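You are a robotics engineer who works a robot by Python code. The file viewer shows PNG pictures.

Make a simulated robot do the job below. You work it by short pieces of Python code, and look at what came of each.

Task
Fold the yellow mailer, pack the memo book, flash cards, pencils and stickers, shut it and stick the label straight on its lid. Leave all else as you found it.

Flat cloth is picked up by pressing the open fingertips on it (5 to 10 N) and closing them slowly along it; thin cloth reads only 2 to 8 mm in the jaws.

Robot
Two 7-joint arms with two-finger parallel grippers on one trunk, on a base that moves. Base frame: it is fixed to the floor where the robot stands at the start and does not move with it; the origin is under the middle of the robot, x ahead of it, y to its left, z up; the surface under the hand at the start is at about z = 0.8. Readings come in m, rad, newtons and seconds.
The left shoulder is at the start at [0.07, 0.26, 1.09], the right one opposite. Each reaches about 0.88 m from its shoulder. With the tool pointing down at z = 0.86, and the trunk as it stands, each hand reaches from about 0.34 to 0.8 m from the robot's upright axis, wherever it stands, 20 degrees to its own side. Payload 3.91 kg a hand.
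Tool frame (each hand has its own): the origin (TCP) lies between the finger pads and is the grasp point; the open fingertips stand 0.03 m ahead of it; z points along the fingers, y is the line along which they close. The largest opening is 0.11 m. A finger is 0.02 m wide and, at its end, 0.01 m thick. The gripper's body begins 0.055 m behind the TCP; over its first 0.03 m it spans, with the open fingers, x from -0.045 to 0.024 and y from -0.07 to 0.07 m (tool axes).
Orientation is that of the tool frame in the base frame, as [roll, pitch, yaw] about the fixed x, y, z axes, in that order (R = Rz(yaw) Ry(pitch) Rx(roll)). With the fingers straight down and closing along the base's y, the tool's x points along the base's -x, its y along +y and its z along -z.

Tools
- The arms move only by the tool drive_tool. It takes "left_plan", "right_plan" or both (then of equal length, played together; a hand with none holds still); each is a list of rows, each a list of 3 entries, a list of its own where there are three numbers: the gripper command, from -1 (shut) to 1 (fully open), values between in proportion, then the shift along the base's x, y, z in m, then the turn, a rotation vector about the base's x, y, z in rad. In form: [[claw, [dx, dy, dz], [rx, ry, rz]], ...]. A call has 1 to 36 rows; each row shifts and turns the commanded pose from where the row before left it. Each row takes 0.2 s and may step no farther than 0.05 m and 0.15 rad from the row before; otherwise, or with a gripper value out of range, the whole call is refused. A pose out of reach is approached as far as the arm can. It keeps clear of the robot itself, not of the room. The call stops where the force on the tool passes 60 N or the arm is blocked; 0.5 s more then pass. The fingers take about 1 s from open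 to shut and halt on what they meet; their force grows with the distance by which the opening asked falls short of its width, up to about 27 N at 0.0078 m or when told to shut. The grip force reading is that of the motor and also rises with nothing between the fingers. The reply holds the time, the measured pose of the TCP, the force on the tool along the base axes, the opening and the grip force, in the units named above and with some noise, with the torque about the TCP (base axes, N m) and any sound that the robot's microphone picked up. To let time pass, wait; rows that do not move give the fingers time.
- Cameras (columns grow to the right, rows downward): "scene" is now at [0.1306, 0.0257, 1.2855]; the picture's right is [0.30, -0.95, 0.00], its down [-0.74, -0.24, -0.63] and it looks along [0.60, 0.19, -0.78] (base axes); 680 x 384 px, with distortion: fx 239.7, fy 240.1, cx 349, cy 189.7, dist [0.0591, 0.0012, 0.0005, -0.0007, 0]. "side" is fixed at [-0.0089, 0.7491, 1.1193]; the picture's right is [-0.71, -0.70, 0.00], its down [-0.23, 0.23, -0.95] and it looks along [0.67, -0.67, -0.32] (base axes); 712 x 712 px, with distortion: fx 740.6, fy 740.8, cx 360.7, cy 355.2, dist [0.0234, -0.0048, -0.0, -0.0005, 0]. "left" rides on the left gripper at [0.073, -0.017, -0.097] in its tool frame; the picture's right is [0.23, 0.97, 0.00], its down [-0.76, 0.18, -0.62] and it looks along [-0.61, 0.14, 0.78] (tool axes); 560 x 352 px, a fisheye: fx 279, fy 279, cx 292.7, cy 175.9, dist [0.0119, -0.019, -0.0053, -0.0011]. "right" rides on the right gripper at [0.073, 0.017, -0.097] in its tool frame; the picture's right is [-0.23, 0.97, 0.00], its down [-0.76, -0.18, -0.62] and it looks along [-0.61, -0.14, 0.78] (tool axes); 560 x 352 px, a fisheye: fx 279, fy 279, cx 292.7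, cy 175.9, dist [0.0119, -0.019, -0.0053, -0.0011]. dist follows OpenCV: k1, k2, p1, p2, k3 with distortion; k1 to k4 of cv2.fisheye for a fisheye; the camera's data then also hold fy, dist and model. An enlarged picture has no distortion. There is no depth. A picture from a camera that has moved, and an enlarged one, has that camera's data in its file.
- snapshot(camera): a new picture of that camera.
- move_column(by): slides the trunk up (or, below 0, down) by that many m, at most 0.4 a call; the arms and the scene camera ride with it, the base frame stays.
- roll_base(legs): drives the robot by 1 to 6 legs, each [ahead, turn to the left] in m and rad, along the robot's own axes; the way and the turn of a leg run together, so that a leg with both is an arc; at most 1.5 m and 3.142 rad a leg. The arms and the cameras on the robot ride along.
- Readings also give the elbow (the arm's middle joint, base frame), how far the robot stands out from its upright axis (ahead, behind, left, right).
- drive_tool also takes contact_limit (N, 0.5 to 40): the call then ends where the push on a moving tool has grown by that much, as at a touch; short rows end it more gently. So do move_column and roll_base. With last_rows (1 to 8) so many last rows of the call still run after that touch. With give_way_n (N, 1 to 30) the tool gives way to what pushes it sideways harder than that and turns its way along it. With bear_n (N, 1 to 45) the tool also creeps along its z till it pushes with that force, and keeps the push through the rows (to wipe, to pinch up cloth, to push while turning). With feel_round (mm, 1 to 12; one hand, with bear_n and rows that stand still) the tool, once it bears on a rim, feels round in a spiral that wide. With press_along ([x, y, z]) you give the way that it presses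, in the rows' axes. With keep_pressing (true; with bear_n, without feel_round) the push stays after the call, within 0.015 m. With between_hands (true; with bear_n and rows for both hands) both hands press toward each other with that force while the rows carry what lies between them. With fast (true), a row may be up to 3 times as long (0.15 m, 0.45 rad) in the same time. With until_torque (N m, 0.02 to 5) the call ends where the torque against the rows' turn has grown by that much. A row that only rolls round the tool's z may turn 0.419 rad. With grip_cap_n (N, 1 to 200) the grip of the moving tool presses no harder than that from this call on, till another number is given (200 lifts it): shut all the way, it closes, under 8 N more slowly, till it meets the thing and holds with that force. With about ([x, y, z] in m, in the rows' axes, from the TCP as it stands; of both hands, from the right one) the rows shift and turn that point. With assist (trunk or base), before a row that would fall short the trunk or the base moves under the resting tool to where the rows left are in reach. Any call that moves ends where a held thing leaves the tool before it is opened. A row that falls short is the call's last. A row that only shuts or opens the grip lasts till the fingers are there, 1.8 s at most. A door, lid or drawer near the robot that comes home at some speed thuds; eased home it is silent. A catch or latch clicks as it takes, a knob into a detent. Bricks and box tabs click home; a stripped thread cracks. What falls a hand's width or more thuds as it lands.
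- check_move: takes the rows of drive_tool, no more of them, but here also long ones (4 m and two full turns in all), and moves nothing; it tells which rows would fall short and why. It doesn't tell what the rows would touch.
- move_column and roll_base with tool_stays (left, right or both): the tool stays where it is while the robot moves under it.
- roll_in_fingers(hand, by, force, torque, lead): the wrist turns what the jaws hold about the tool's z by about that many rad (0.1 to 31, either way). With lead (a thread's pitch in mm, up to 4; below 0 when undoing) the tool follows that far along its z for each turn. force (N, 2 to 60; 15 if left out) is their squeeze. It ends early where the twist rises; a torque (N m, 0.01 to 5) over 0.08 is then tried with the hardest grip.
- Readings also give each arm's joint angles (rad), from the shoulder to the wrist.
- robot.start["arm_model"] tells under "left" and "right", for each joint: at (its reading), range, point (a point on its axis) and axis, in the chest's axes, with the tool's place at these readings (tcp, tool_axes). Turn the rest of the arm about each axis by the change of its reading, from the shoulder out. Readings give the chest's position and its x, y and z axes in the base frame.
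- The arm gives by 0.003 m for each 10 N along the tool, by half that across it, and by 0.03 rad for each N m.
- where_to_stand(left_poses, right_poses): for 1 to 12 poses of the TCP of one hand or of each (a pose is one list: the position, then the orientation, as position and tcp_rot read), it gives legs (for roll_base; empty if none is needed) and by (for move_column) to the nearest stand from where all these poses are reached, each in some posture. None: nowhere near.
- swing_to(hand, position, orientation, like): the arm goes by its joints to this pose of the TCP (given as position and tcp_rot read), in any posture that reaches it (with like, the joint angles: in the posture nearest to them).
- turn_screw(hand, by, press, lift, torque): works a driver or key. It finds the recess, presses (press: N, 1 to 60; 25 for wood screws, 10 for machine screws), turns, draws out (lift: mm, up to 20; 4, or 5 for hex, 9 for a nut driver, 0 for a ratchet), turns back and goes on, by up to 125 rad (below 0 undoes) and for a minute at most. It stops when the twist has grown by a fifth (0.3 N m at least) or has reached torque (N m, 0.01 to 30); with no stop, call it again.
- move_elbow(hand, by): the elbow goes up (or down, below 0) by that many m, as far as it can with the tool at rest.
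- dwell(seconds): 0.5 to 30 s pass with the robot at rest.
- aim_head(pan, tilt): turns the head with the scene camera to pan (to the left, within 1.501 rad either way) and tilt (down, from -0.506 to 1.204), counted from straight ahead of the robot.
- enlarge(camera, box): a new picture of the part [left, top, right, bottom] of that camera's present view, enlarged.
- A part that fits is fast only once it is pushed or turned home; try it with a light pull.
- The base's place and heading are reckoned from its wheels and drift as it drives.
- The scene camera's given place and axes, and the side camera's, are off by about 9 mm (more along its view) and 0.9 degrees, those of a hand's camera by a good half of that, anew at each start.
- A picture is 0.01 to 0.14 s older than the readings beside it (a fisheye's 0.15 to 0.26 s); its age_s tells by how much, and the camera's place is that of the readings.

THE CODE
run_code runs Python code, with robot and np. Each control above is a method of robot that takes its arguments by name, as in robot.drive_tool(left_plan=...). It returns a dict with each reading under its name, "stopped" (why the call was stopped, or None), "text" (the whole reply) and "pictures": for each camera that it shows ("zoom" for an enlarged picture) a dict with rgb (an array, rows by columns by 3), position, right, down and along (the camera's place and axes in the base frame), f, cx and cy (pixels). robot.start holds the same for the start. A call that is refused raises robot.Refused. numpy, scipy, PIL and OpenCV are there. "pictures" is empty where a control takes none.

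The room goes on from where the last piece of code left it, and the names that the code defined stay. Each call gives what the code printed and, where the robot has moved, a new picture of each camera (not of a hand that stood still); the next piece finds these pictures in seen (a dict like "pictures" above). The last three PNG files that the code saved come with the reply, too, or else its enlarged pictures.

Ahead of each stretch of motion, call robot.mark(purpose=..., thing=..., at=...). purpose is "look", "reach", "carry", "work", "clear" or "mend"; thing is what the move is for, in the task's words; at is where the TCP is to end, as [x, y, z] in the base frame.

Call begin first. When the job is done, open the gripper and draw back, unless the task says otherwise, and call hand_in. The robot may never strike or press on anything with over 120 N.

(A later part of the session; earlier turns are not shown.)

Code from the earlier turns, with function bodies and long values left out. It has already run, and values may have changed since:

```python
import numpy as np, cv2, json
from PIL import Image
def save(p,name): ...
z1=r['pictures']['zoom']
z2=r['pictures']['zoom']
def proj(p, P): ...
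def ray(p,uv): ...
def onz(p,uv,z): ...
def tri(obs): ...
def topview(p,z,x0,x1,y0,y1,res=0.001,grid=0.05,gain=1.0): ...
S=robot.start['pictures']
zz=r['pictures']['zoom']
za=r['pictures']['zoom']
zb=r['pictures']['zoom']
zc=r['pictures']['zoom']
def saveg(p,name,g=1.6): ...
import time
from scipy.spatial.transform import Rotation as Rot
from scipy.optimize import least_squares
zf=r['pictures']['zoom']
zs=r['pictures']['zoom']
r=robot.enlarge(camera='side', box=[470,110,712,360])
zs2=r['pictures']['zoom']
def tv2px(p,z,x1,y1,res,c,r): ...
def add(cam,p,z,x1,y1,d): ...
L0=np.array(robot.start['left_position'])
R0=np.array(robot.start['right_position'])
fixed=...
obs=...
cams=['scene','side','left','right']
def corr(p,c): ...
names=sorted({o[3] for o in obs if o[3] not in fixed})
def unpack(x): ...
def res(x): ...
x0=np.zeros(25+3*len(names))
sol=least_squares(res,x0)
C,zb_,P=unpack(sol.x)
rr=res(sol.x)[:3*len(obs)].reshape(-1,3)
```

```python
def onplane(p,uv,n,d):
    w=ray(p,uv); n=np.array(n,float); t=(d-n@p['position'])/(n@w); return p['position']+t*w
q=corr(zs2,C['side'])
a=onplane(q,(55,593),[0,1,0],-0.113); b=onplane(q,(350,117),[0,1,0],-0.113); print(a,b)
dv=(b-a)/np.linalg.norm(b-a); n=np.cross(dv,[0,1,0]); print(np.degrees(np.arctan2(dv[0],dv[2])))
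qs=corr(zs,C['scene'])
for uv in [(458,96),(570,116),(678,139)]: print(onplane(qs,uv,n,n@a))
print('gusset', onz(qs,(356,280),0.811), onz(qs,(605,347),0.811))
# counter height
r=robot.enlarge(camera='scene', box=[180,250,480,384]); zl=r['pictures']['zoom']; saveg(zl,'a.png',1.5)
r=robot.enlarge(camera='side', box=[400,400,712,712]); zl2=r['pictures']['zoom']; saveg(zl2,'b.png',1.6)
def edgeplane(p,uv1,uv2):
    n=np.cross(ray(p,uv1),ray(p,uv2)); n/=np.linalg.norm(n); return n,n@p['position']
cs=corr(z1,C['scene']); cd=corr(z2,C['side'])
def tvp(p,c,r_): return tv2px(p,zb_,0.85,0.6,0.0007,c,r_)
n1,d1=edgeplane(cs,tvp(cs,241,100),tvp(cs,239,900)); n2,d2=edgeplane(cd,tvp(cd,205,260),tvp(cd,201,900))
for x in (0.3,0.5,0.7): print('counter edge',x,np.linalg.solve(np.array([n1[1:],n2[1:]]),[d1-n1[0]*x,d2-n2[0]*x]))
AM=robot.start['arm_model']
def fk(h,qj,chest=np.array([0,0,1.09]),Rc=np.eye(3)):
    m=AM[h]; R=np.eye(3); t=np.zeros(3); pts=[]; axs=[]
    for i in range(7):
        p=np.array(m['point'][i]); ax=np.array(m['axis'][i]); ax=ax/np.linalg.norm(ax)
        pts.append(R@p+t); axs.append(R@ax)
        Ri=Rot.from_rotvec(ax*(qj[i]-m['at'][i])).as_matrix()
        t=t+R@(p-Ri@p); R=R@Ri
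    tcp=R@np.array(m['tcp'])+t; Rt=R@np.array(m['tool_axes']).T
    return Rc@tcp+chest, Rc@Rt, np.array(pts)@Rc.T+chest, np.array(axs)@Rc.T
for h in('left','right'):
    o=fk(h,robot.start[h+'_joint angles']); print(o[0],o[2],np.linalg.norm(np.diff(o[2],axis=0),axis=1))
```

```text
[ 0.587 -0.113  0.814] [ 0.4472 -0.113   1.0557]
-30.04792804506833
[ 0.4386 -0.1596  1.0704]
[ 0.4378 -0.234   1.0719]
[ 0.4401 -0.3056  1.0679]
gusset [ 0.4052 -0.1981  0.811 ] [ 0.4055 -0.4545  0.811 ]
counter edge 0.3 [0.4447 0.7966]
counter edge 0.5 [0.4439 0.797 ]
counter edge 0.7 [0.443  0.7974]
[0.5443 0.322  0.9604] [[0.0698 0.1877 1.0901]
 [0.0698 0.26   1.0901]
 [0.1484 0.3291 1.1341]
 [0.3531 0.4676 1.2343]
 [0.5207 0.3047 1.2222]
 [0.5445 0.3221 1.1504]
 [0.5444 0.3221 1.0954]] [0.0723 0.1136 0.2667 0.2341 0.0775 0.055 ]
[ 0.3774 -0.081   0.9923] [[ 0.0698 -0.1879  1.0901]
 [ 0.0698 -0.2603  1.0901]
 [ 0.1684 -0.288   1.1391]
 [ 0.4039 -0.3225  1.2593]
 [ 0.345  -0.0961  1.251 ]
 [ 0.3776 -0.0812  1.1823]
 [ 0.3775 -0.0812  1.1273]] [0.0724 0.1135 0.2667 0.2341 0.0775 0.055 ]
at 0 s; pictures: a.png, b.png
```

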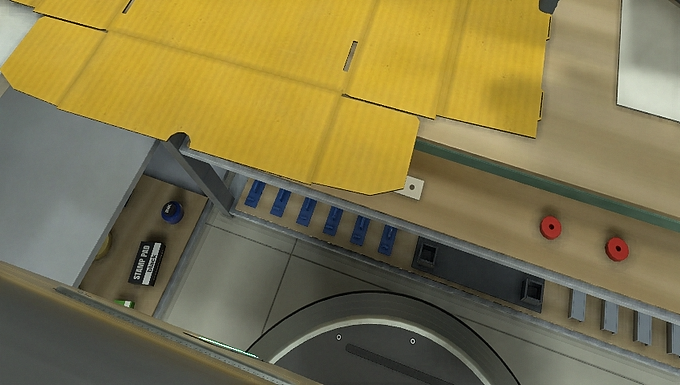

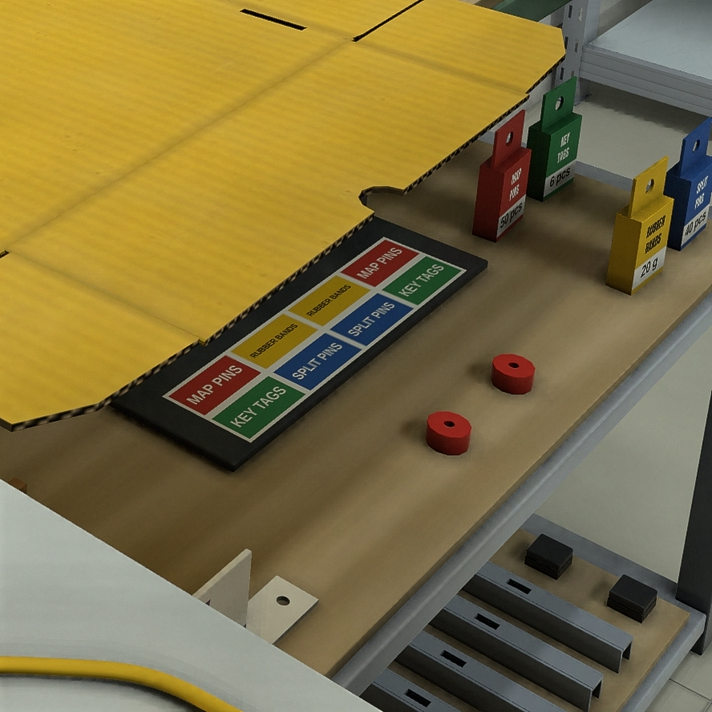

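```python
from scipy.spatial.transform import Slerp
from scipy.interpolate import PchipInterpolator
def U(v): v=np.array(v,float); return v/np.linalg.norm(v)
def ori(d,c):
    z=U(d); x=np.array(c,float); x=U(x-z*(x@z)); return np.stack([x,np.cross(z,x),z],1)
def RV(v): return Rot.from_rotvec(np.array(v,float)).as_matrix()
def Rz(deg): return RV([0,0,np.radians(deg)])
def Ry(deg): return RV([0,np.radians(deg),0])
def Rx(deg): return RV([np.radians(deg),0,0])
ST=dict(robot.start)
def upd(r):
    for k,v in r.items():
        if k not in('pictures','text'): ST[k]=v
    return r
def cur(h): return np.array(ST[h+'_position'],float), Rot.from_euler('xyz',ST[h+'_tcp_rot']).as_matrix()
def G(w): return float(np.clip(w/0.055-1,-1,1))
def rows_from(p0,R0,poses):
    out=[]
    for p,R,g in poses:
        out.append([float(g),[float(a) for a in np.array(p)-p0],[float(a) for a in Rot.from_matrix(R@R0.T).as_rotvec()]]); p0=np.array(p,float);R0=R
    return out
def chk(h,poses,full=False):
    p0,R0=cur(h); r=robot.check_move(**{h+'_plan':rows_from(p0,R0,poses)}); return r if full else r['text']
def ik(h,p,R,q0=None,chest=None,n=1,seed=0):
    chest=np.array(ST['chest position']) if chest is None else np.array(chest,float)
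    Rc=np.array(ST['chest axes']).T
    lo,hi=np.array(AM[h]['range']).T; rng=np.random.default_rng(seed); sols=[]
    for i in range(n):
        s=np.clip(np.array(q0),lo+1e-3,hi-1e-3) if (q0 is not None and i==0) else lo+(hi-lo)*rng.random(7)
        def f(q):
            t,Rt,_,_=fk(h,q,chest,Rc); return np.r_[(t-p)*10,Rot.from_matrix(Rt@R.T).as_rotvec(),0.01*(q-s)]
        o=least_squares(f,s,bounds=(lo,hi),max_nfev=60); sols.append((float(np.linalg.norm(o.fun[:6])),o.x,fk(h,o.x,chest,Rc)[2]))
    return sols
for name,d,c in [('cam right',(0.34,0.2,-0.92),(0,-1,0)),('cam robot',(0.34,0.2,-0.92),(-1,0,0)),('cam left',(0.34,0.2,-0.92),(0,1,0)),('cam right45',(0.34,0.5,-0.8),(0,-1,0)),('cam front',(0.34,0.5,-0.8),(1,0.2,0))]:
    R=ori(d,c); tip=np.array([0.245,0.17,0.79]); p=tip-0.03*R[:,2]
    print(name, chk('right',[([0.33,0.05,0.98],Slerp([0,1],Rot.from_matrix([cur('right')[1],R]))(0.5).as_matrix(),0),(p+[0,0,0.06],R,-1),(p,R,-1)]))
    s=ik('right',p,R,ST['right_joint angles'])[0]; print('   ',s[0],s[1],s[2][3])
```

```text
cam right right hand would fall short: row 1, 2, 3 (row 1: the arm would meet the robot's body; short by 0.015 m and 0.087 rad; the last pose is in reach with the trunk moved by -0.4 m; with assist the robot looks for a place from which the rows are in reach)
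    0.8421021220947363 [ 1.5592 -0.4014 -1.6966  2.3307 -1.4661 -0.6939 -3.002 ] [ 0.4061 -0.0837  1.0823]
cam robot right hand would fall short: row 2, 3 (row 2: the arm would meet the robot's body; short by 0.096 m and 0.105 rad; the last pose is in reach with the trunk moved by -0.4 m; with assist the robot looks for a place from which the rows are in reach)
    0.322527089839491 [ 1.4663 -0.4014 -1.5939  2.0942 -1.4661 -0.4545 -2.2793] [ 0.4042 -0.0835  1.0542]
cam left right hand would fall short: row 2, 3 (row 2: the arm would meet the robot's body; short by 0.079 m and 0.349 rad; the last pose is in reach with the trunk moved by -0.4 m; with assist the robot looks for a place from which the rows are in reach)
    0.32267360111056637 [ 1.4661 -0.4014 -1.5938  2.0941 -1.4661 -0.4545 -0.7825] [ 0.4042 -0.0835  1.0542]
cam right45 right hand would fall short: row 1, 2, 3 (row 1: joint 7 at its end (1 is at the shoulder); short by 0.014 m and 0.087 rad; the last pose is in reach with the trunk moved by 0.1 m; with assist the robot looks for a place from which the rows are in reach)
    0.7304156564398606 [ 1.5336 -0.4014 -1.8314  2.4093 -1.4661 -1.0052 -3.002 ] [ 0.406  -0.0845  1.0695]
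cam front right hand would fall short: row 2, 3 (row 2: joint 2, 5 at its end (1 is at the shoulder); short by 0.03 m and 0.262 rad; the last pose is in reach with the trunk moved by 0.1 m; with assist the robot looks for a place from which the rows are in reach)
    0.15344533246505318 [ 1.4435 -0.4014 -1.7038  2.2444 -1.4661 -0.7824  0.8959] [ 0.4029 -0.0838  1.0433]
at 0 s; pictures: scene, side
```

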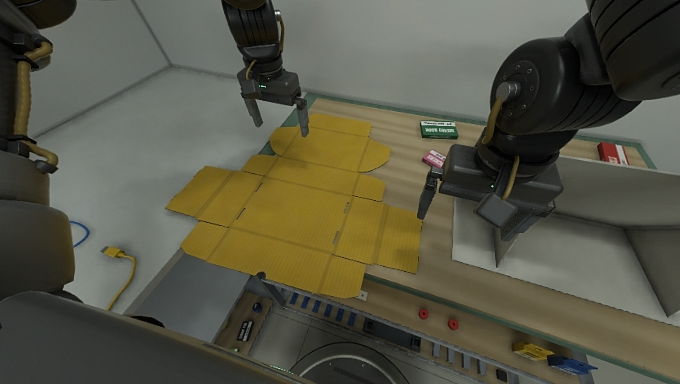

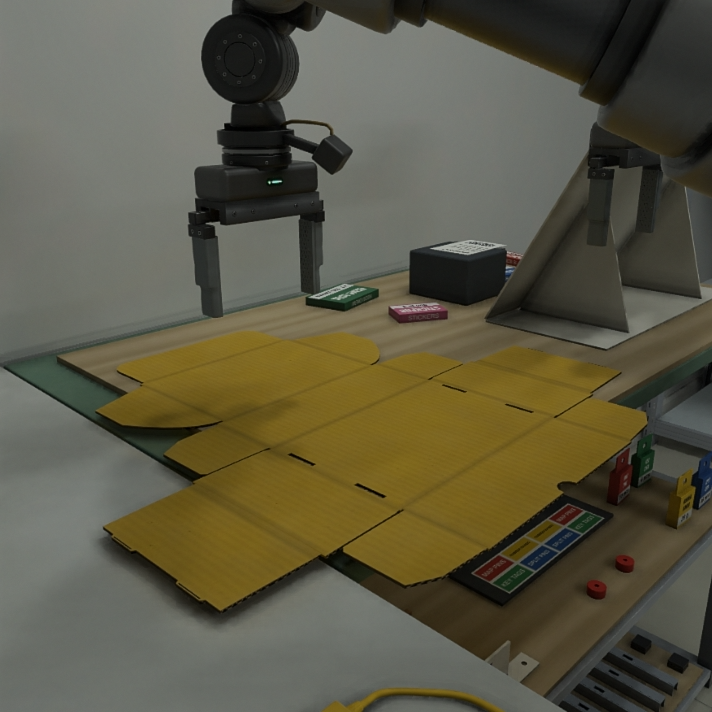

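```python
LO={h:np.array(AM[h]['range'])[:,0] for h in AM}; HI={h:np.array(AM[h]['range'])[:,1] for h in AM}
_PT={h:np.array(AM[h]['point']) for h in AM}; _AX={h:np.array([U(a) for a in AM[h]['axis']]) for h in AM}; _AT={h:np.array(AM[h]['at']) for h in AM}
_TC={h:np.array(AM[h]['tcp']) for h in AM}; _TA={h:Rot.from_matrix(np.array(AM[h]['tool_axes']).T).as_matrix() for h in AM}
def rod(a,t):
    K=np.array([[0,-a[2],a[1]],[a[2],0,-a[0]],[-a[1],a[0],0]]); return np.eye(3)+np.sin(t)*K+(1-np.cos(t))*K@K
def fk(h,qj,chest=np.array([0,0,1.09]),Rc=np.eye(3)):
    R=Rc.copy(); t=np.array(chest,float); pts=np.zeros((7,3)); axs=np.zeros((7,3))
    for i in range(7):
        p=_PT[h][i]; pts[i]=R@p+t; axs[i]=R@_AX[h][i]
        Ri=rod(_AX[h][i],qj[i]-_AT[h][i]); t=t+R@(p-Ri@p); R=R@Ri
    return R@_TC[h]+t, R@_TA[h], pts, axs
def ik1(h,p,R,q,chest,Rc=np.eye(3),it=60,center=0.0):
    lo,hi=LO[h],HI[h]; q=np.clip(np.array(q,float),lo,hi)
    for k in range(it):
        t,Rt,pts,axs=fk(h,q,chest,Rc)
        e=np.r_[(p-t)*4,Rot.from_matrix(R@Rt.T).as_rotvec()]
        if np.linalg.norm(e)<2e-4 and (center==0 or k>15): break
        J=np.vstack([4*np.cross(axs,t-pts).T,axs.T]); free=np.ones(7,bool)
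        for _ in range(3):
            Jf=J*free; dq=Jf.T@np.linalg.solve(Jf@Jf.T+2e-3*np.eye(6),e)
            if center:
                g=-center*((q-(lo+hi)/2)/((hi-lo)/2))**5*free; dq+=g-np.linalg.pinv(Jf)@(Jf@g)
            bad=((q<=lo+1e-6)&(dq<0))|((q>=hi-1e-6)&(dq>0))
            if not (bad&free).any(): break
            free&=~bad
        m=np.abs(dq).max(); q=np.clip(q+dq*min(1,0.4/max(m,1e-9)),lo,hi)
    t,Rt,pts,axs=fk(h,q,chest,Rc); e=np.r_[(p-t)*4,Rot.from_matrix(R@Rt.T).as_rotvec()]
    return float(np.linalg.norm(e)),q,pts
_s=np.linspace(0,1,12); STAND=np.array([[0.587-0.149*s,y,0.814+0.257*s] for s in _s for y in np.linspace(-0.113,-0.54,18)])
def armpts(pts):
    return np.vstack([np.linspace(pts[i],pts[i+1],6) for i in (1,2,3,4,5)])
def standclr(pts): return float(np.linalg.norm(armpts(pts)[:,None]-STAND[None],axis=2).min())
def explore(h,p,R,chest,Rc=np.eye(3),n=24,seed=0,show=3):
    rng=np.random.default_rng(seed); out=[]
    for i in range(n):
        s=LO[h]+(HI[h]-LO[h])*rng.random(7); s[0]=rng.uniform(0,2.2); s[1]=rng.uniform(-0.3,1.3); s[3]=rng.uniform(0.5,2.3); s[2]=rng.uniform(-2.2,0.5)
        e,q,pts=ik1(h,p,R,s,chest,Rc)
        if e<2e-3: out.append((float(np.minimum(q-LO[h],HI[h]-q)[:6].min()),q,pts))
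    out.sort(key=lambda o:-o[0]); return out
def tipP(tip,R): return np.array(tip,float)-0.03*R[:,2]
tests=[('right','hold45',(0.365,0.185,0.811),ori((0,.707,-.707),(-1,0,0))),
('right','hold30fwd',(0.37,0.185,0.811),ori((0.35,.5,-.8),(-1,0,0))),
('right','holdvert',(0.44,0.185,0.811),ori((0,.2,-1),(-1,0,0))),
('right','front',(0.245,0.17,0.79),ori((0.3,.4,-.87),(0,-1,0))),
('left','front',(0.245,0.30,0.79),ori((0.3,0,-.95),(0,1,0))),
('left','dust',(0.66,0.445,0.803),ori((0,-.5,-.87),(-1,0,0))),
('left','dustup',(0.40,0.40,0.96),ori((0,-1,0),(0,0,1))),
('left','side',(0.40,0.545,0.803),ori((0,-.4,-.92),(-1,0,0)))]
for dz in (0,0.12,0.24):
    print('dz',dz)
    for h,nm,tip,R in tests:
        o=explore(h,tipP(tip,R),R,[0,0,1.09+dz])
        if o: print('  ',h,nm,len(o),'margin %.2f'%o[0][0],o[0][1].round(2),'elbow',o[0][2][3].round(2),'stand %.2f'%standclr(o[0][2]),'range %.2f-%.2f'%(min(standclr(a[2]) for a in o),max(standclr(a[2]) for a in o)))
        else: print('  ',h,nm,'none')
```

```text
dz 0
   right hold45 6 margin 0.45 [ 1.45  0.04 -1.69  1.97 -0.72 -0.36 -3.  ] elbow [ 0.45 -0.25  1.04] stand 0.01 range 0.01-0.08
   right hold30fwd 15 margin 0.06 [ 0.85 -0.24 -1.59  1.98  1.38 -1.95  0.67] elbow [ 0.34 -0.14  0.85] stand 0.20 range 0.03-0.25
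   right holdvert 3 margin 0.06 [ 1.72 -0.34 -1.74  1.33 -1.19  0.16 -3.  ] elbow [ 0.41 -0.11  1.14] stand 0.07 range 0.07-0.14
   right front none
   left front none
   left dust 19 margin 0.07 [ 1.3   0.34  0.31  0.3   0.84 -1.93 -1.22] elbow [0.42 0.39 1.02] stand 0.48 range 0.48-0.51
   left dustup 8 margin 0.61 [ 0.3   1.46 -0.44  1.66 -0.64  1.4  -2.34] elbow [0.11 0.63 1.05] stand 0.52 range 0.52-0.52
   left side 11 margin 0.44 [-0.6   2.13 -0.2   1.68 -0.45  0.74  2.1 ] elbow [0.2  0.58 1.23] stand 0.52 range 0.50-0.52
dz 0.12
   right hold45 15 margin 0.49 [ 1.03  0.09 -1.58  1.77 -0.73 -0.46  2.82] elbow [ 0.39 -0.26  1.01] stand 0.07 range 0.03-0.11
   right hold30fwd 22 margin 0.26 [ 1.1  -0.14 -1.67  1.81 -1.09 -0.96 -3.  ] elbow [ 0.4  -0.18  1.04] stand 0.05 range 0.05-0.25
   right holdvert 9 margin 0.06 [ 1.28 -0.35 -1.55  1.1  -1.35 -0.26  2.96] elbow [ 0.4  -0.1   1.11] stand 0.06 range 0.05-0.13
   right front 7 margin 0.32 [ 0.4  -0.08 -1.63  2.    0.41 -1.68 -0.33] elbow [ 0.21 -0.2   0.86] stand 0.29 range 0.20-0.29
   left front none
   left dust none
   left dustup 15 margin 0.57 [ 1.08  1.31 -1.98  1.41  0.89  1.44 -1.57] elbow [0.17 0.62 1.14] stand 0.54 range 0.54-0.54
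   left side 11 margin 0.39 [ 1.4   1.33 -1.85  1.43 -1.08  0.43  1.69] elbow [0.18 0.62 1.18] stand 0.54 range 0.52-0.54
dz 0.24
   right hold45 12 margin 0.48 [ 0.76  0.07 -1.56  1.45 -0.56 -0.38  2.39] elbow [ 0.33 -0.26  1.06] stand 0.09 range 0.05-0.16
   right hold30fwd 20 margin 0.40 [ 0.58  0.   -1.5   1.57 -0.36 -1.02  2.12] elbow [ 0.28 -0.23  1.02] stand 0.16 range 0.08-0.25
   right holdvert 15 margin 0.02 [ 0.91 -0.38 -1.26  0.72 -1.19 -0.67  2.37] elbow [ 0.34 -0.09  1.13] stand 0.10 range 0.10-0.12
   right front 16 margin 0.40 [ 0.38 -0.01 -1.64  1.71 -0.07 -1.3   0.15] elbow [ 0.21 -0.23  0.98] stand 0.25 range 0.10-0.34
   left front 13 margin 0.24 [-0.51  0.45  0.01  2.27 -1.11 -1.22 -0.15] elbow [-0.07  0.43  1.02] stand 0.49 range 0.42-0.49
   left dust none
   left dustup 17 margin 0.44 [ 0.72  1.14 -1.57  1.15  0.05  1.56 -2.37] elbow [0.19 0.59 1.19] stand 0.58 range 0.58-0.58
   left side 11 margin 0.67 [ 1.1   1.15 -1.9   1.17 -0.76  0.5   1.67] elbow [0.23 0.59 1.24] stand 0.58 range 0.57-0.58
at 0 s; pictures: none, as the robot has not moved
```

```python
tests=[('right','holdB',(0.365,0.19,0.811),ori((0.5,.45,-.74),(0,0,1))),
('right','front0',(0.25,0.19,0.79),ori((0.5,.25,-.83),(0,0,1))),
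('right','hold30',(0.40,0.18,0.811),ori((0,.5,-.87),(-1,0,0))),
('right','rvert',(0.41,0.20,0.89),ori((0,0.1,-1),(-1,0,0))),
('right','rvertlow',(0.41,0.15,0.83),ori((0,0.0,-1),(-1,0,0))),
('right','rside',(0.39,-0.045,0.808),ori((0.15,.15,-1),(-1,0,0))),
('left','dust',(0.645,0.445,0.803),ori((0.6,-.35,-.72),(-1,0,0))),
('left','dustup',(0.40,0.40,0.96),ori((0,-1,-0.2),(0,0,1))),
('left','side',(0.40,0.545,0.803),ori((0,-.4,-.92),(-1,0,0))),
('left','lvert',(0.41,0.34,0.83),ori((0,0,-1),(-1,0,0)))]
t0=time.time()
for bx,by,hd,dz in [(0,0,0,.2),(-0.1,0,0,.2),(-0.1,0,15,.2),(-0.08,0.1,0,.15),(-0.08,0.1,0,.25),(-0.08,0.1,10,.2),(-0.12,0.1,0,.2)]:
    print(bx,by,hd,dz)
    for h,nm,tip,R in tests:
        o=explore(h,tipP(tip,R),R,[bx,by,1.09+dz],Rz(hd),n=14)
        if o: print('  ',h,nm,len(o),'margin %.2f'%o[0][0],o[0][1].round(2),'elbow',o[0][2][3].round(2),'stand %.2f'%standclr(o[0][2]),'range %.2f-%.2f'%(min(standclr(a[2]) for a in o),max(standclr(a[2]) for a in o)))
        else: print('  ',h,nm,'none')
print(time.time()-t0)
```

```text
-0.2   1.06] stand 0.05 range 0.03-0.13
   right rvert none
   right rvertlow none
   right rside 1 margin 0.05 [ 0.45  0.19 -1.32  1.91  1.36 -1.95  0.03] elbow [ 0.24 -0.3   0.95] stand 0.10 range 0.10-0.10
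   left dust 9 margin 1.08 [ 0.93  0.95 -1.49  1.14 -0.31  0.16  1.87] elbow [0.27 0.55 1.15] stand 0.57 range 0.42-0.57
   left dustup 8 margin 0.59 [ 1.18  1.29 -1.98  1.42 -0.13  1.33 -2.47] elbow [0.19 0.62 1.23] stand 0.57 range 0.57-0.57
   left side 8 margin 0.37 [ 0.88  1.21 -1.35  1.21 -1.1   0.35  1.52] elbow [0.2  0.6  1.19] stand 0.57 range 0.55-0.57
   left lvert 6 margin 0.14 [ 1.65  0.74 -2.43  1.99 -0.8  -0.24  2.69] elbow [0.36 0.5  1.29] stand 0.45 range 0.45-0.45
-0.1 0 0 0.2
   right holdB 12 margin 0.36 [ 0.63 -0.04 -1.39  1.47 -0.22 -1.05 -2.11] elbow [ 0.2  -0.21  0.99] stand 0.23 range 0.15-0.29
   right front0 12 margin 0.25 [ 0.52 -0.15 -1.66  1.55  0.23 -1.45 -2.12] elbow [ 0.15 -0.17  0.97] stand 0.30 range 0.20-0.40
   right hold30 8 margin 0.25 [ 1.04 -0.16 -1.45  0.96 -0.96 -0.23  2.44] elbow [ 0.29 -0.17  1.11] stand 0.09 range 0.09-0.13
   right rvert none
   right rvertlow none
   right rside 6 margin 0.52 [ 1.4   0.16 -2.04  1.63 -0.91 -0.33  3.  ] elbow [ 0.34 -0.29  1.21] stand 0.07 range 0.05-0.10
   left dust 10 margin 0.32 [ 1.    0.23  1.27  0.36  0.2  -1.   -1.1 ] elbow [0.28 0.38 1.1 ] stand 0.51 range 0.51-0.56
   left dustup 11 margin 0.53 [ 1.15  1.06 -1.9   1.05  0.1   1.48 -2.18] elbow [0.16 0.58 1.19] stand 0.64 range 0.62-0.64
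   left side 7 margin 0.41 [ 1.21  0.88 -1.86  0.68 -1.06  0.68  1.46] elbow [0.21 0.53 1.19] stand 0.64 range 0.57-0.64
   left lvert 5 margin 0.31 [ 1.38  0.74 -1.86  1.58 -1.15 -0.14  2.4 ] elbow [0.26 0.49 1.22] stand 0.45 range 0.45-0.45
-0.1 0 15 0.2
   right holdB 12 margin 0.59 [ 0.58  0.19 -1.34  1.7  -0.05 -1.18 -2.12] elbow [ 0.25 -0.22  0.98] stand 0.21 range 0.09-0.29
   right front0 11 margin 0.42 [ 0.61  0.02 -1.72  1.71  0.43 -1.58 -2.01] elbow [ 0.23 -0.16  0.98] stand 0.23 range 0.18-0.40
   right hold30 9 margin 0.51 [ 0.99  0.21 -1.37  1.36 -0.95 -0.38  2.65] elbow [ 0.35 -0.2   1.09] stand 0.06 range 0.06-0.15
   right rvert 7 margin 0.20 [ 1.6  -0.2  -2.11  1.17 -0.97  0.22 -3.  ] elbow [ 0.36 -0.04  1.29] stand 0.24 range 0.16-0.24
   right rvertlow 6 margin 0.20 [ 1.54 -0.2  -2.26  1.17 -0.92  0.21 -2.99] elbow [ 0.36 -0.04  1.26] stand 0.21 range 0.13-0.22
   right rside 7 margin 0.18 [ 0.09 -0.06 -0.17  1.93  0.1  -1.83  0.35] elbow [ 0.09 -0.19  0.92] stand 0.10 range 0.05-0.10
   left dust none
   left dustup 8 margin 0.35 [ 1.19  0.59 -1.93  0.64  0.15  1.66 -2.05] elbow [0.15 0.53 1.16] stand 0.68 range 0.63-0.68
   left side 7 margin 0.34 [ 0.93  0.2   0.5   0.48  0.29 -1.66 -0.98] elbow [0.18 0.44 1.09] stand 0.61 range 0.61-0.65
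   left lvert 7 margin 0.21 [ 1.34  0.33 -1.75  1.2  -1.26 -0.11  2.18] elbow [0.22 0.45 1.2 ] stand 0.45 range 0.45-0.45
-0.08 0.1 0 0.15
   right holdB 12 margin 0.59 [ 0.62  0.19 -1.24  1.89 -0.65 -1.19 -1.8 ] elbow [ 0.22 -0.2   0.94] stand 0.21 range 0.10-0.29
   right front0 3 margin 0.34 [ 0.44  0.08 -1.39  2.   -0.46 -1.66 -1.7 ] elbow [ 0.16 -0.16  0.9 ] stand 0.32 range 0.19-0.33
   right hold30 9 margin 0.37 [ 1.07  0.16 -1.39  1.49 -1.1  -0.3   2.66] elbow [ 0.33 -0.19  1.06] stand 0.08 range 0.08-0.20
   right rvert 5 margin 0.03 [ 1.45 -0.2  -1.58  1.22 -1.44 -0.1   2.98] elbow [ 0.35 -0.06  1.2 ] stand 0.16 range 0.16-0.16
   right rvertlow 5 margin 0.10 [ 1.41 -0.16 -1.76  1.24 -1.37 -0.09  2.98] elbow [ 0.35 -0.07  1.18] stand 0.14 range 0.13-0.14
   right rside 6 margin 0.46 [ 1.54  0.43 -2.1   1.94 -0.89 -0.34  3.  ] elbow [ 0.34 -0.29  1.21] stand 0.07 range 0.06-0.10
   left dust 10 margin 0.96 [ 1.05  0.75 -1.38  1.09 -0.51 -0.    1.89] elbow [0.25 0.6  1.1 ] stand 0.62 range 0.45-0.62
   left dustup 8 margin 0.92 [ 1.12  1.17 -1.59  1.53 -0.37  1.09 -2.38] elbow [0.15 0.7  1.16] stand 0.67 range 0.67-0.67
   left side 7 margin 0.53 [ 1.37  1.08 -1.87  1.42 -0.94  0.36  1.94] elbow [0.19 0.68 1.19] stand 0.67 range 0.63-0.67
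   left lvert 5 margin 0.07 [ 1.37  0.6  -1.67  1.77 -1.39 -0.2   2.73] elbow [0.31 0.55 1.17] stand 0.45 range 0.45-0.45
-0.08 0.1 0 0.25
   right holdB 12 margin 0.60 [ 0.48  0.2  -1.37  1.64 -0.05 -0.96 -2.33] elbow [ 0.17 -0.21  1.01] stand 0.24 range 0.14-0.29
   right front0 12 margin 0.49 [ 0.57  0.09 -1.87  1.73  0.39 -1.37 -2.05] elbow [ 0.19 -0.16  1.02] stand 0.26 range 0.17-0.40
   right hold30 7 margin 0.51 [ 0.92  0.11 -1.43  1.23 -0.92 -0.29  2.37] elbow [ 0.29 -0.17  1.11] stand 0.09 range 0.09-0.13
   right rvert 6 margin 0.17 [ 1.28 -0.23 -1.69  1.05 -1.28 -0.18  2.82] elbow [ 0.34 -0.05  1.23] stand 0.20 range 0.19-0.27
   right rvertlow 6 margin 0.20 [ 1.21 -0.2  -1.79  0.97 -1.25 -0.22  2.75] elbow [ 0.33 -0.05  1.2 ] stand 0.18 range 0.16-0.27
   right rside 7 margin 0.27 [ 0.9   0.49 -1.39  1.65 -1.19 -0.64  2.5 ] elbow [ 0.27 -0.31  1.13] stand 0.05 range 0.05-0.10
   left dust 8 margin 0.66 [ 0.97  0.56 -1.54  0.69 -0.29  0.22  1.87] elbow [0.27 0.53 1.15] stand 0.62 range 0.50-0.62
   left dustup 11 margin 0.83 [ 0.98  1.01 -1.67  1.28 -0.26  1.17 -2.49] elbow [0.18 0.66 1.21] stand 0.68 range 0.68-0.68
   left side 8 margin 0.53 [ 1.22  0.93 -2.04  1.19 -0.65  0.45  1.94] elbow [0.22 0.65 1.24] stand 0.71 range 0.60-0.71
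   left lvert 6 margin 0.41 [ 1.42  0.47 -2.15  1.6  -0.92 -0.16  2.69] elbow [0.33 0.51 1.27] stand 0.45 range 0.45-0.45
-0.08 0.1 10 0.2
   right holdB 12 margin 0.61 [ 1.    0.32 -1.91  1.91 -0.21 -1.13 -1.42] elbow [ 0.35 -0.18  1.08] stand 0.09 range 0.08-0.29
   right front0 10 margin 0.39 [ 0.76  0.13 -2.07  1.95  0.67 -1.61 -1.97] elbow [ 0.29 -0.12  1.01] stand 0.17 range 0.16-0.40
   right hold30 6 margin 0.68 [ 1.12  0.37 -1.67  1.61 -0.78 -0.28  2.76] elbow [ 0.37 -0.19  1.13] stand 0.06 range 0.06-0.11
   right rvert 1 margin 0.37 [ 1.6  -0.03 -2.03  1.5  -1.01  0.04 -2.99] elbow [ 0.4  -0.04  1.29] stand 0.23 range 0.23-0.23
   right rvertlow 6 margin 0.36 [ 1.55 -0.04 -2.21  1.48 -0.94  0.03 -3.  ] elbow [ 0.4  -0.04  1.26] stand 0.20 range 0.11-0.23
   right rside 6 margin 0.25 [ 1.51  0.57 -2.32  2.   -0.68 -0.47  3.  ] elbow [ 0.39 -0.27  1.25] stand 0.06 range 0.05-0.10
   left dust 11 margin 0.48 [ 1.11  0.31 -1.6   0.52 -0.42  0.28  1.83] elbow [0.26 0.51 1.13] stand 0.62 range 0.53-0.62
   left dustup 5 margin 0.65 [ 1.24  0.82 -1.92  1.26 -0.07  1.19 -2.24] elbow [0.16 0.67 1.19] stand 0.68 range 0.68-0.68
   left side 7 margin 0.44 [ 1.24  0.72 -1.75  1.05 -1.03  0.38  1.76] elbow [0.19 0.64 1.19] stand 0.72 range 0.61-0.72
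   left lvert 6 margin 0.14 [ 1.3   0.33 -1.69  1.44 -1.33 -0.23  2.5 ] elbow [0.28 0.52 1.19] stand 0.45 range 0.45-0.45
-0.12 0.1 0 0.2
   right holdB 12 margin 0.60 [ 0.63  0.2  -1.3   1.68 -0.36 -1.01 -2.05] elbow [ 0.18 -0.21  0.99] stand 0.23 range 0.15-0.29
   right front0 12 margin 0.52 [ 0.55  0.12 -1.56  1.82 -0.08 -1.45 -1.89] elbow [ 0.15 -0.18  0.97] stand 0.31 range 0.19-0.40
   right hold30 7 margin 0.46 [ 1.03  0.09 -1.39  1.18 -1.01 -0.22  2.41] elbow [ 0.28 -0.17  1.1 ] stand 0.10 range 0.10-0.15
   right rvert 5 margin 0.14 [ 1.41 -0.26 -1.71  0.93 -1.31 -0.03  2.76] elbow [ 0.3  -0.03  1.23] stand 0.22 range 0.21-0.22
   right rvertlow 6 margin 0.17 [ 1.32 -0.23 -1.8   0.88 -1.29 -0.08  2.7 ] elbow [ 0.3  -0.04  1.19] stand 0.19 range 0.18-0.27
   right rside 8 margin 0.52 [ 1.33  0.44 -1.92  1.68 -0.95 -0.34  2.74] elbow [ 0.29 -0.3   1.2 ] stand 0.07 range 0.05-0.10
   left dust 10 margin 0.54 [ 1.07  0.5  -1.51  0.58 -0.42  0.27  1.84] elbow [0.26 0.52 1.13] stand 0.62 range 0.52-0.62
   left dustup 8 margin 0.77 [ 1.15  1.   -1.79  1.27 -0.12  1.2  -2.29] elbow [0.16 0.66 1.19] stand 0.68 range 0.68-0.68
   left side 7 margin 0.54 [ 1.33  0.9  -2.02  1.14 -0.79  0.5   1.92] elbow [0.2  0.64 1.22] stand 0.71 range 0.60-0.71
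   left lvert 7 margin 0.16 [ 1.29  0.52 -1.67  1.48 -1.31 -0.22  2.52] elbow [0.28 0.52 1.19] stand 0.45 range 0.45-0.45
17.428261756896973
at 0 s; pictures: none, as the robot has not moved
```

```python
def camR(p): return np.stack([p['right'],p['down'],p['along']],1)
CAL={c:np.r_[camR(S[c]).T@C[c][:3],camR(S[c]).T@C[c][3:]] for c in cams}
def cal(p,cam):
    Rm=camR(p); return corr(p,np.r_[Rm@CAL[cam][:3],Rm@CAL[cam][3:]])
def brief(r):
    print('stopped:',r.get('stopped'))
    for h in('left','right'):
        if h+'_position' in r:
            print(h,np.round(r[h+'_position'],4),'rot',np.round(r[h+'_tcp_rot'],3),'F',r[h+'_ft_force'],'T',r[h+'_ft_torque'],'open',r[h+'_opening'],'gf',r[h+'_gripper_force'])
            print('    q',r[h+'_joint angles'],'elbow',r[h+'_elbow'])
    print('t',r.get('clock'),'base',r.get('robot x, y, heading'),'chest',r.get('chest position'))
robot.mark(purpose='reach',thing='yellow mailer',at=[0.545,0.323,1.21])
r=upd(robot.move_column(by=0.25)); print(r['text'])
robot.mark(purpose='look',thing='flash cards and pencils, and the room to turn',at=[0.545,0.323,1.21])
r=upd(robot.aim_head(pan=-0.85,tilt=0.75)); brief(r)
```

```text
clock: 3.8
left_position: [0.5462, 0.322, 1.21]
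left_tcp_rot: [3.14, 0.0, 3.141]
left_ft_force: [-0.1, 0.3, -0.8]
left_ft_torque: [-0.01, 0.0, 0.01]
left_opening: 0.11
left_gripper_force: 0.1
left_joint angles: [2.084, 0.651, -1.977, 1.648, -1.463, 0.394, 2.505]
left_elbow: [0.352, 0.4673, 1.484]
right_position: [0.3779, -0.0816, 1.2426]
right_tcp_rot: [-3.141, -0.002, -3.141]
right_ft_force: [0.1, 0.3, 0.4]
right_ft_torque: [-0.02, 0.0, -0.04]
right_opening: 0.1096
right_gripper_force: 0.0
right_joint angles: [2.037, 0.248, -1.478, 2.19, -1.461, 0.485, -2.721]
right_elbow: [0.4043, -0.3251, 1.509]
trunk travel left (down, up): [-0.85, 0.09]
robot x, y, heading: [-0.0009, 0.0005, 0.002]
stands out: [0.599, 0.284, 0.548, 0.391]
chest position: [0.0003, 0.0001, 1.3362]
chest axes: [[1.0, 0.0, -0.0005], [0.0, 1.0, -0.0002], [0.0005, 0.0002, 1.0]]
head pan, tilt: [0.309, 0.887]
stopped: None
left [0.5447 0.3212 1.2106] rot [3.14  0.    3.141] F [0.6, 0.2, 0.0] T [0.0, -0.01, 0.0] open 0.11 gf 0.0
    q [2.086, 0.651, -1.977, 1.648, -1.463, 0.396, 2.505] elbow [0.352, 0.4673, 1.484]
right [ 0.3776 -0.0818  1.243 ] rot [-3.141  0.    -3.141] F [0.1, -0.6, -0.1] T [0.0, -0.02, -0.02] open 0.1096 gf 0.0
    q [2.039, 0.248, -1.478, 2.19, -1.461, 0.487, -2.723] elbow [0.4029, -0.3216, 1.5088]
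t 5.5 base [-0.0009, 0.0005, 0.002] chest [-0.0, -0.0, 1.3363]
at 6 s; pictures: scene, right, left, side
```

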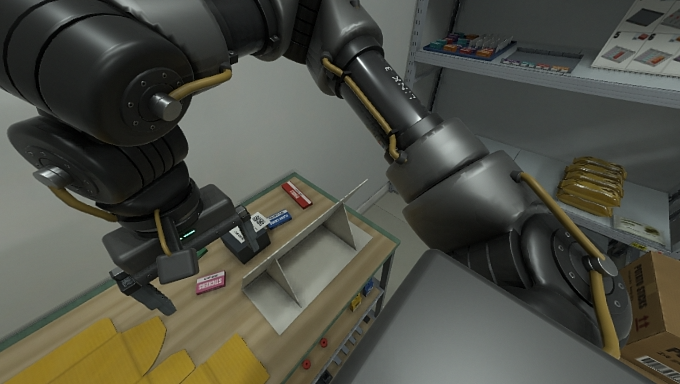

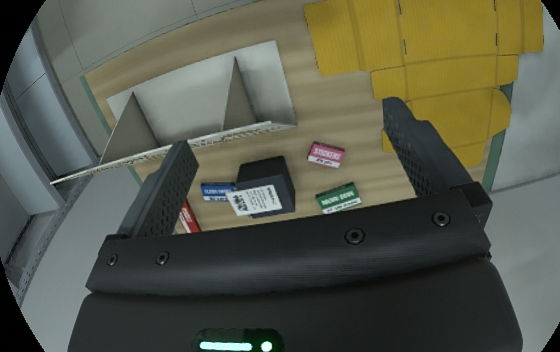

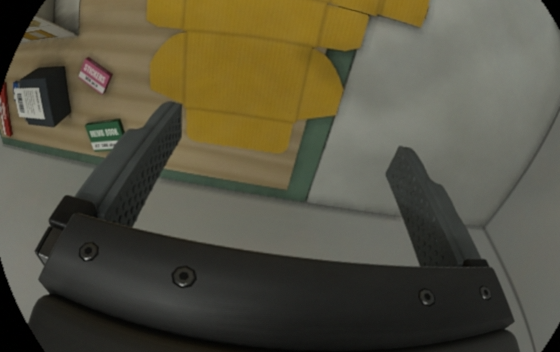

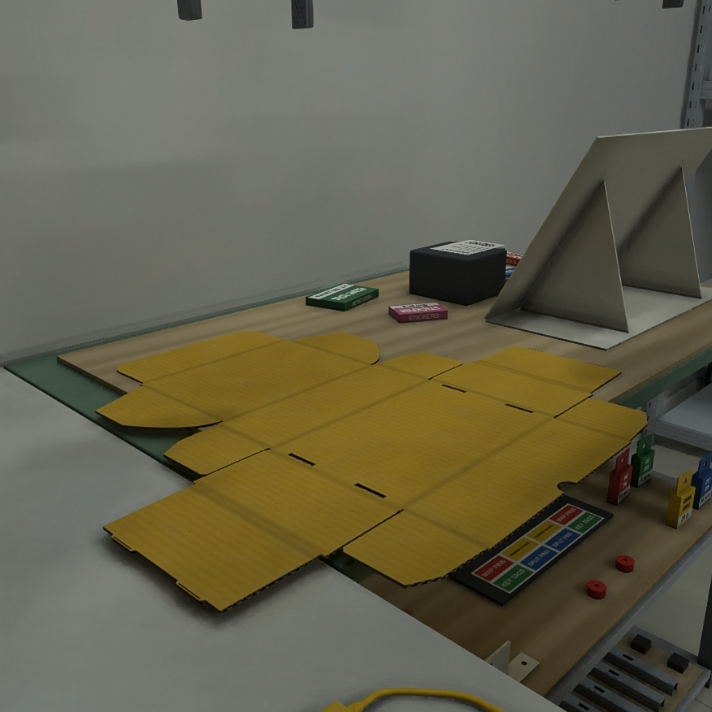

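```python
V1={k:seen[k] for k in seen}
r=robot.enlarge(camera='scene', box=[170,150,400,320]); zi=r['pictures']['zoom']; saveg(zi,'a.png',1.4)
r=robot.enlarge(camera='right', box=[160,110,380,240]); zr=r['pictures']['zoom']; saveg(zr,'b.png',1.4)
r=robot.enlarge(camera='left', box=[0,0,160,160]); zlf=r['pictures']['zoom']; saveg(zlf,'c.png',1.8)
q=cal(V1['scene'],'scene')
print('rack foot',onz(q,(390,188),0.0), 'table corner',onz(q,(399,240),0.8),onz(q,(294,171),0.8))
```

```text
rack foot [ 0.917  -1.6285  0.    ] table corner [ 0.3196 -0.5999  0.8   ] [ 0.9361 -0.6117  0.8   ]
at 6 s; pictures: a.png, b.png, c.png
```

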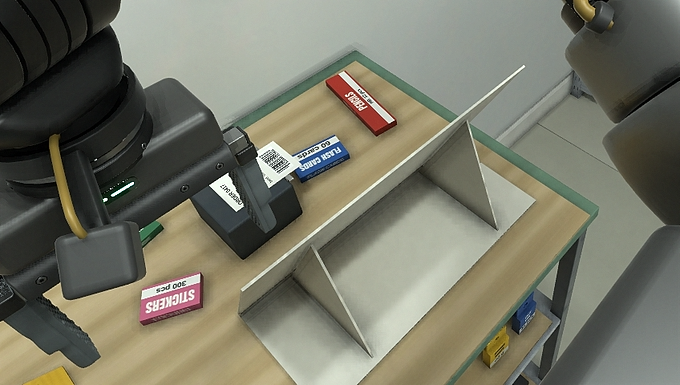

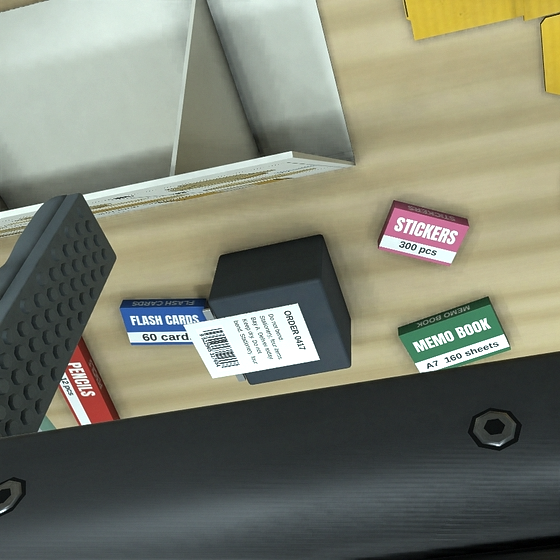

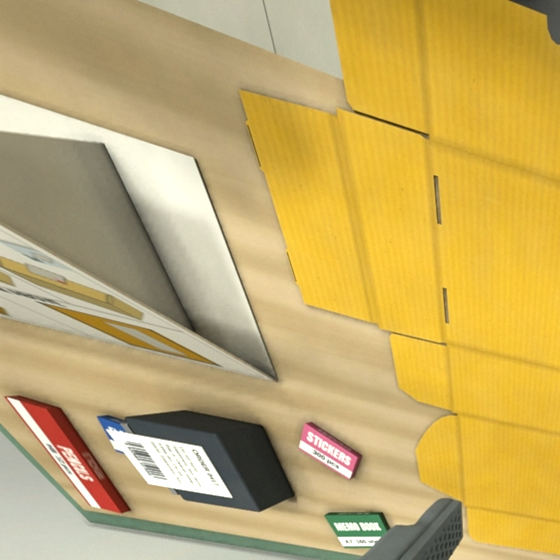

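```python
robot.mark(purpose='reach',thing='yellow mailer',at=[0.465,0.432,1.21])
r=upd(robot.roll_base(legs=[[0,-0.94]])); brief(r)
V2={c:robot.snapshot(camera=c)['pictures'][c] for c in('left','right','scene')}
r=robot.enlarge(camera='left', box=[130,0,450,150]); zp=r['pictures']['zoom']; saveg(zp,'a.png',1.3)
saveg(V2['left'],'b.png',1.3); saveg(V2['scene'],'c.png',1.3)
if ST['stopped'] is None:
    r=upd(robot.roll_base(legs=[[-0.136,0],[0,0.94]])); brief(r)
    r=upd(robot.aim_head(pan=0.25,tilt=0.93))
```

```text
stopped: None
left [ 0.5785 -0.256   1.2108] rot [-3.141  0.     2.192] F [0.3, -1.0, 0.4] T [-0.02, -0.01, -0.01] open 0.11 gf 0.2
    q [2.086, 0.653, -1.976, 1.648, -1.464, 0.394, 2.505] elbow [0.584, -0.0147, 1.4842]
right [ 0.1532 -0.3546  1.2425] rot [3.141 0.001 2.192] F [0.2, 0.0, -0.2] T [0.04, -0.02, -0.01] open 0.1096 gf 0.1
    q [2.037, 0.248, -1.478, 2.192, -1.461, 0.485, -2.719] elbow [-0.0278, -0.5188, 1.509]
t 8.8 base [0.0015, 0.0004, -0.944] chest [-0.0005, -0.0001, 1.3378]
stopped: None
left [0.4599 0.4435 1.2107] rot [-3.14   0.    -3.125] F [1.0, 0.4, 0.4] T [-0.03, 0.0, -0.02] open 0.11 gf 0.1
    q [2.084, 0.653, -1.976, 1.648, -1.466, 0.394, 2.503] elbow [0.2638, 0.5843, 1.4817]
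right [0.2983 0.0359 1.2426] rot [ 3.141  0.    -3.125] F [-0.2, 0.7, -0.3] T [-0.04, 0.0, -0.01] open 0.1096 gf 0.0
    q [2.037, 0.248, -1.477, 2.192, -1.461, 0.485, -2.719] elbow [0.3269, -0.2034, 1.5095]
t 13.0 base [-0.0819, 0.1102, 0.011] chest [-0.0808, 0.1118, 1.3363]
at 15 s; pictures: scene, right, left, side, a.png, b.png, c.png
```

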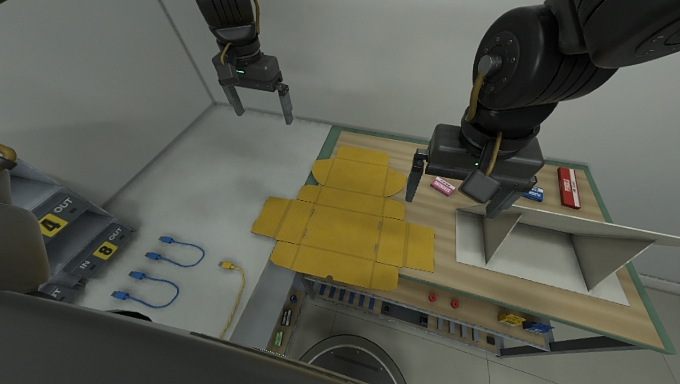

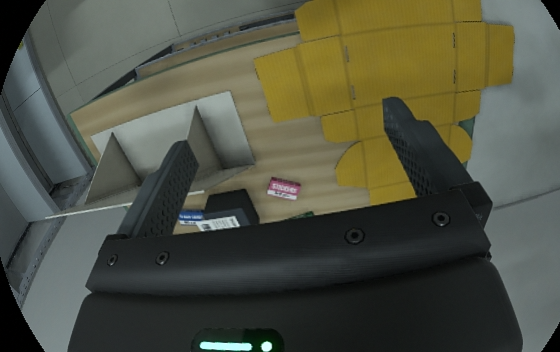

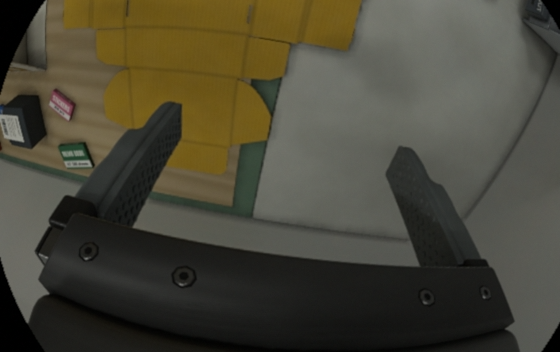

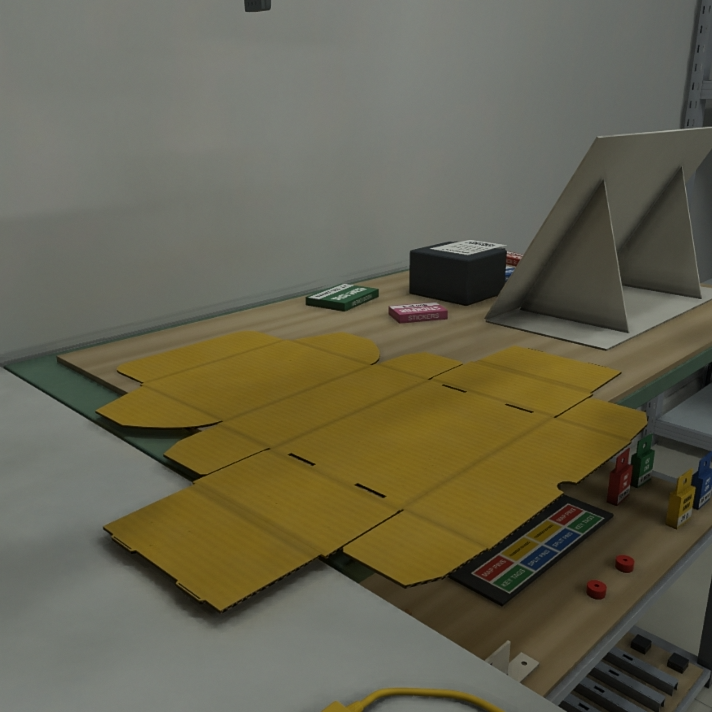

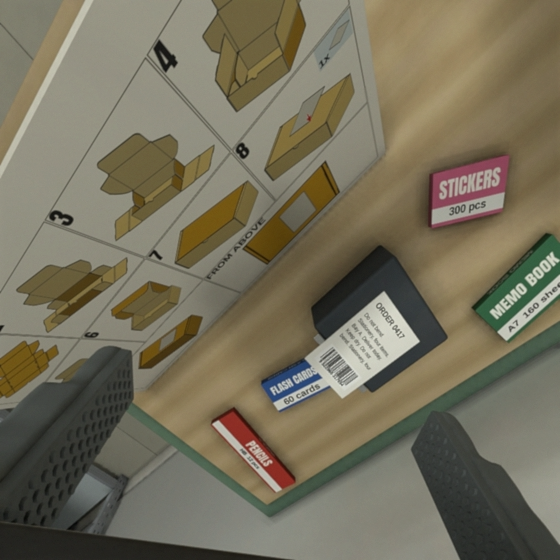

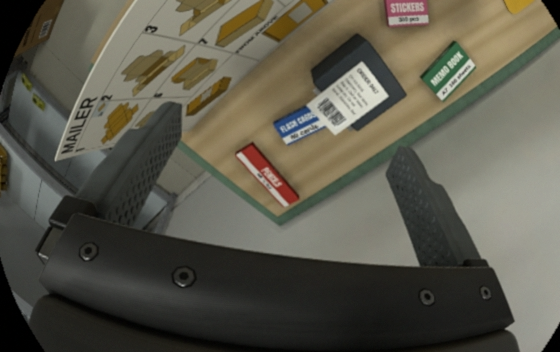

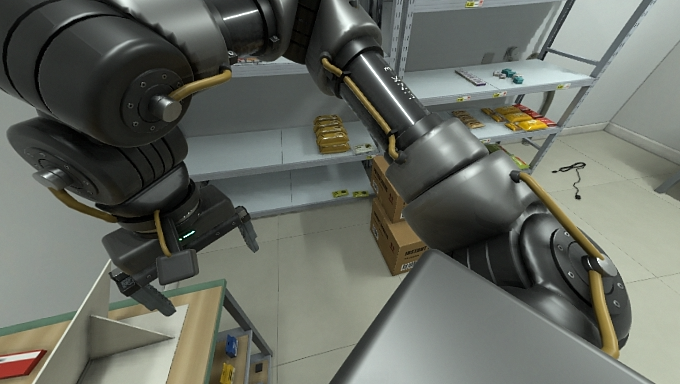

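```python
def planeview(p,O,ea,eb,a0,a1,b0,b1,res=0.0005,gain=1.3):
    A,Bv=np.meshgrid(np.arange(a0,a1,res),np.arange(b1,b0,-res))
    Pw=np.array(O)+A.reshape(-1,1)*np.array(ea)+Bv.reshape(-1,1)*np.array(eb)
    uv=proj(p,Pw).astype(np.float32)
    return np.clip(cv2.remap(p['rgb'],uv[:,0].reshape(A.shape),uv[:,1].reshape(A.shape),cv2.INTER_CUBIC)*gain,0,255).astype(np.uint8).copy()
Image.fromarray(planeview(cal(zp,'left'),[0.589,-0.113,0.815],[0,1,0],[-0.5,0,0.866],-0.45,0.02,-0.02,0.32,0.00045)).save('a.png')
r=robot.enlarge(camera='scene', box=[235,125,455,305]); z4=r['pictures']['zoom']
Image.fromarray(topview(cal(z4,'scene'),zb_,0.2,0.85,-0.1,0.6,0.0007,gain=1.4)).save('b.png')
q=cal(seen['scene'],'scene'); print('tray foot',onz(q,(137,232),0.8),onz(q,(75,302),0.8))
```

```text
tray foot [0.2476 0.8845 0.8   ] [0.0431 0.8753 0.8   ]
at 15 s; pictures: a.png, b.png
```

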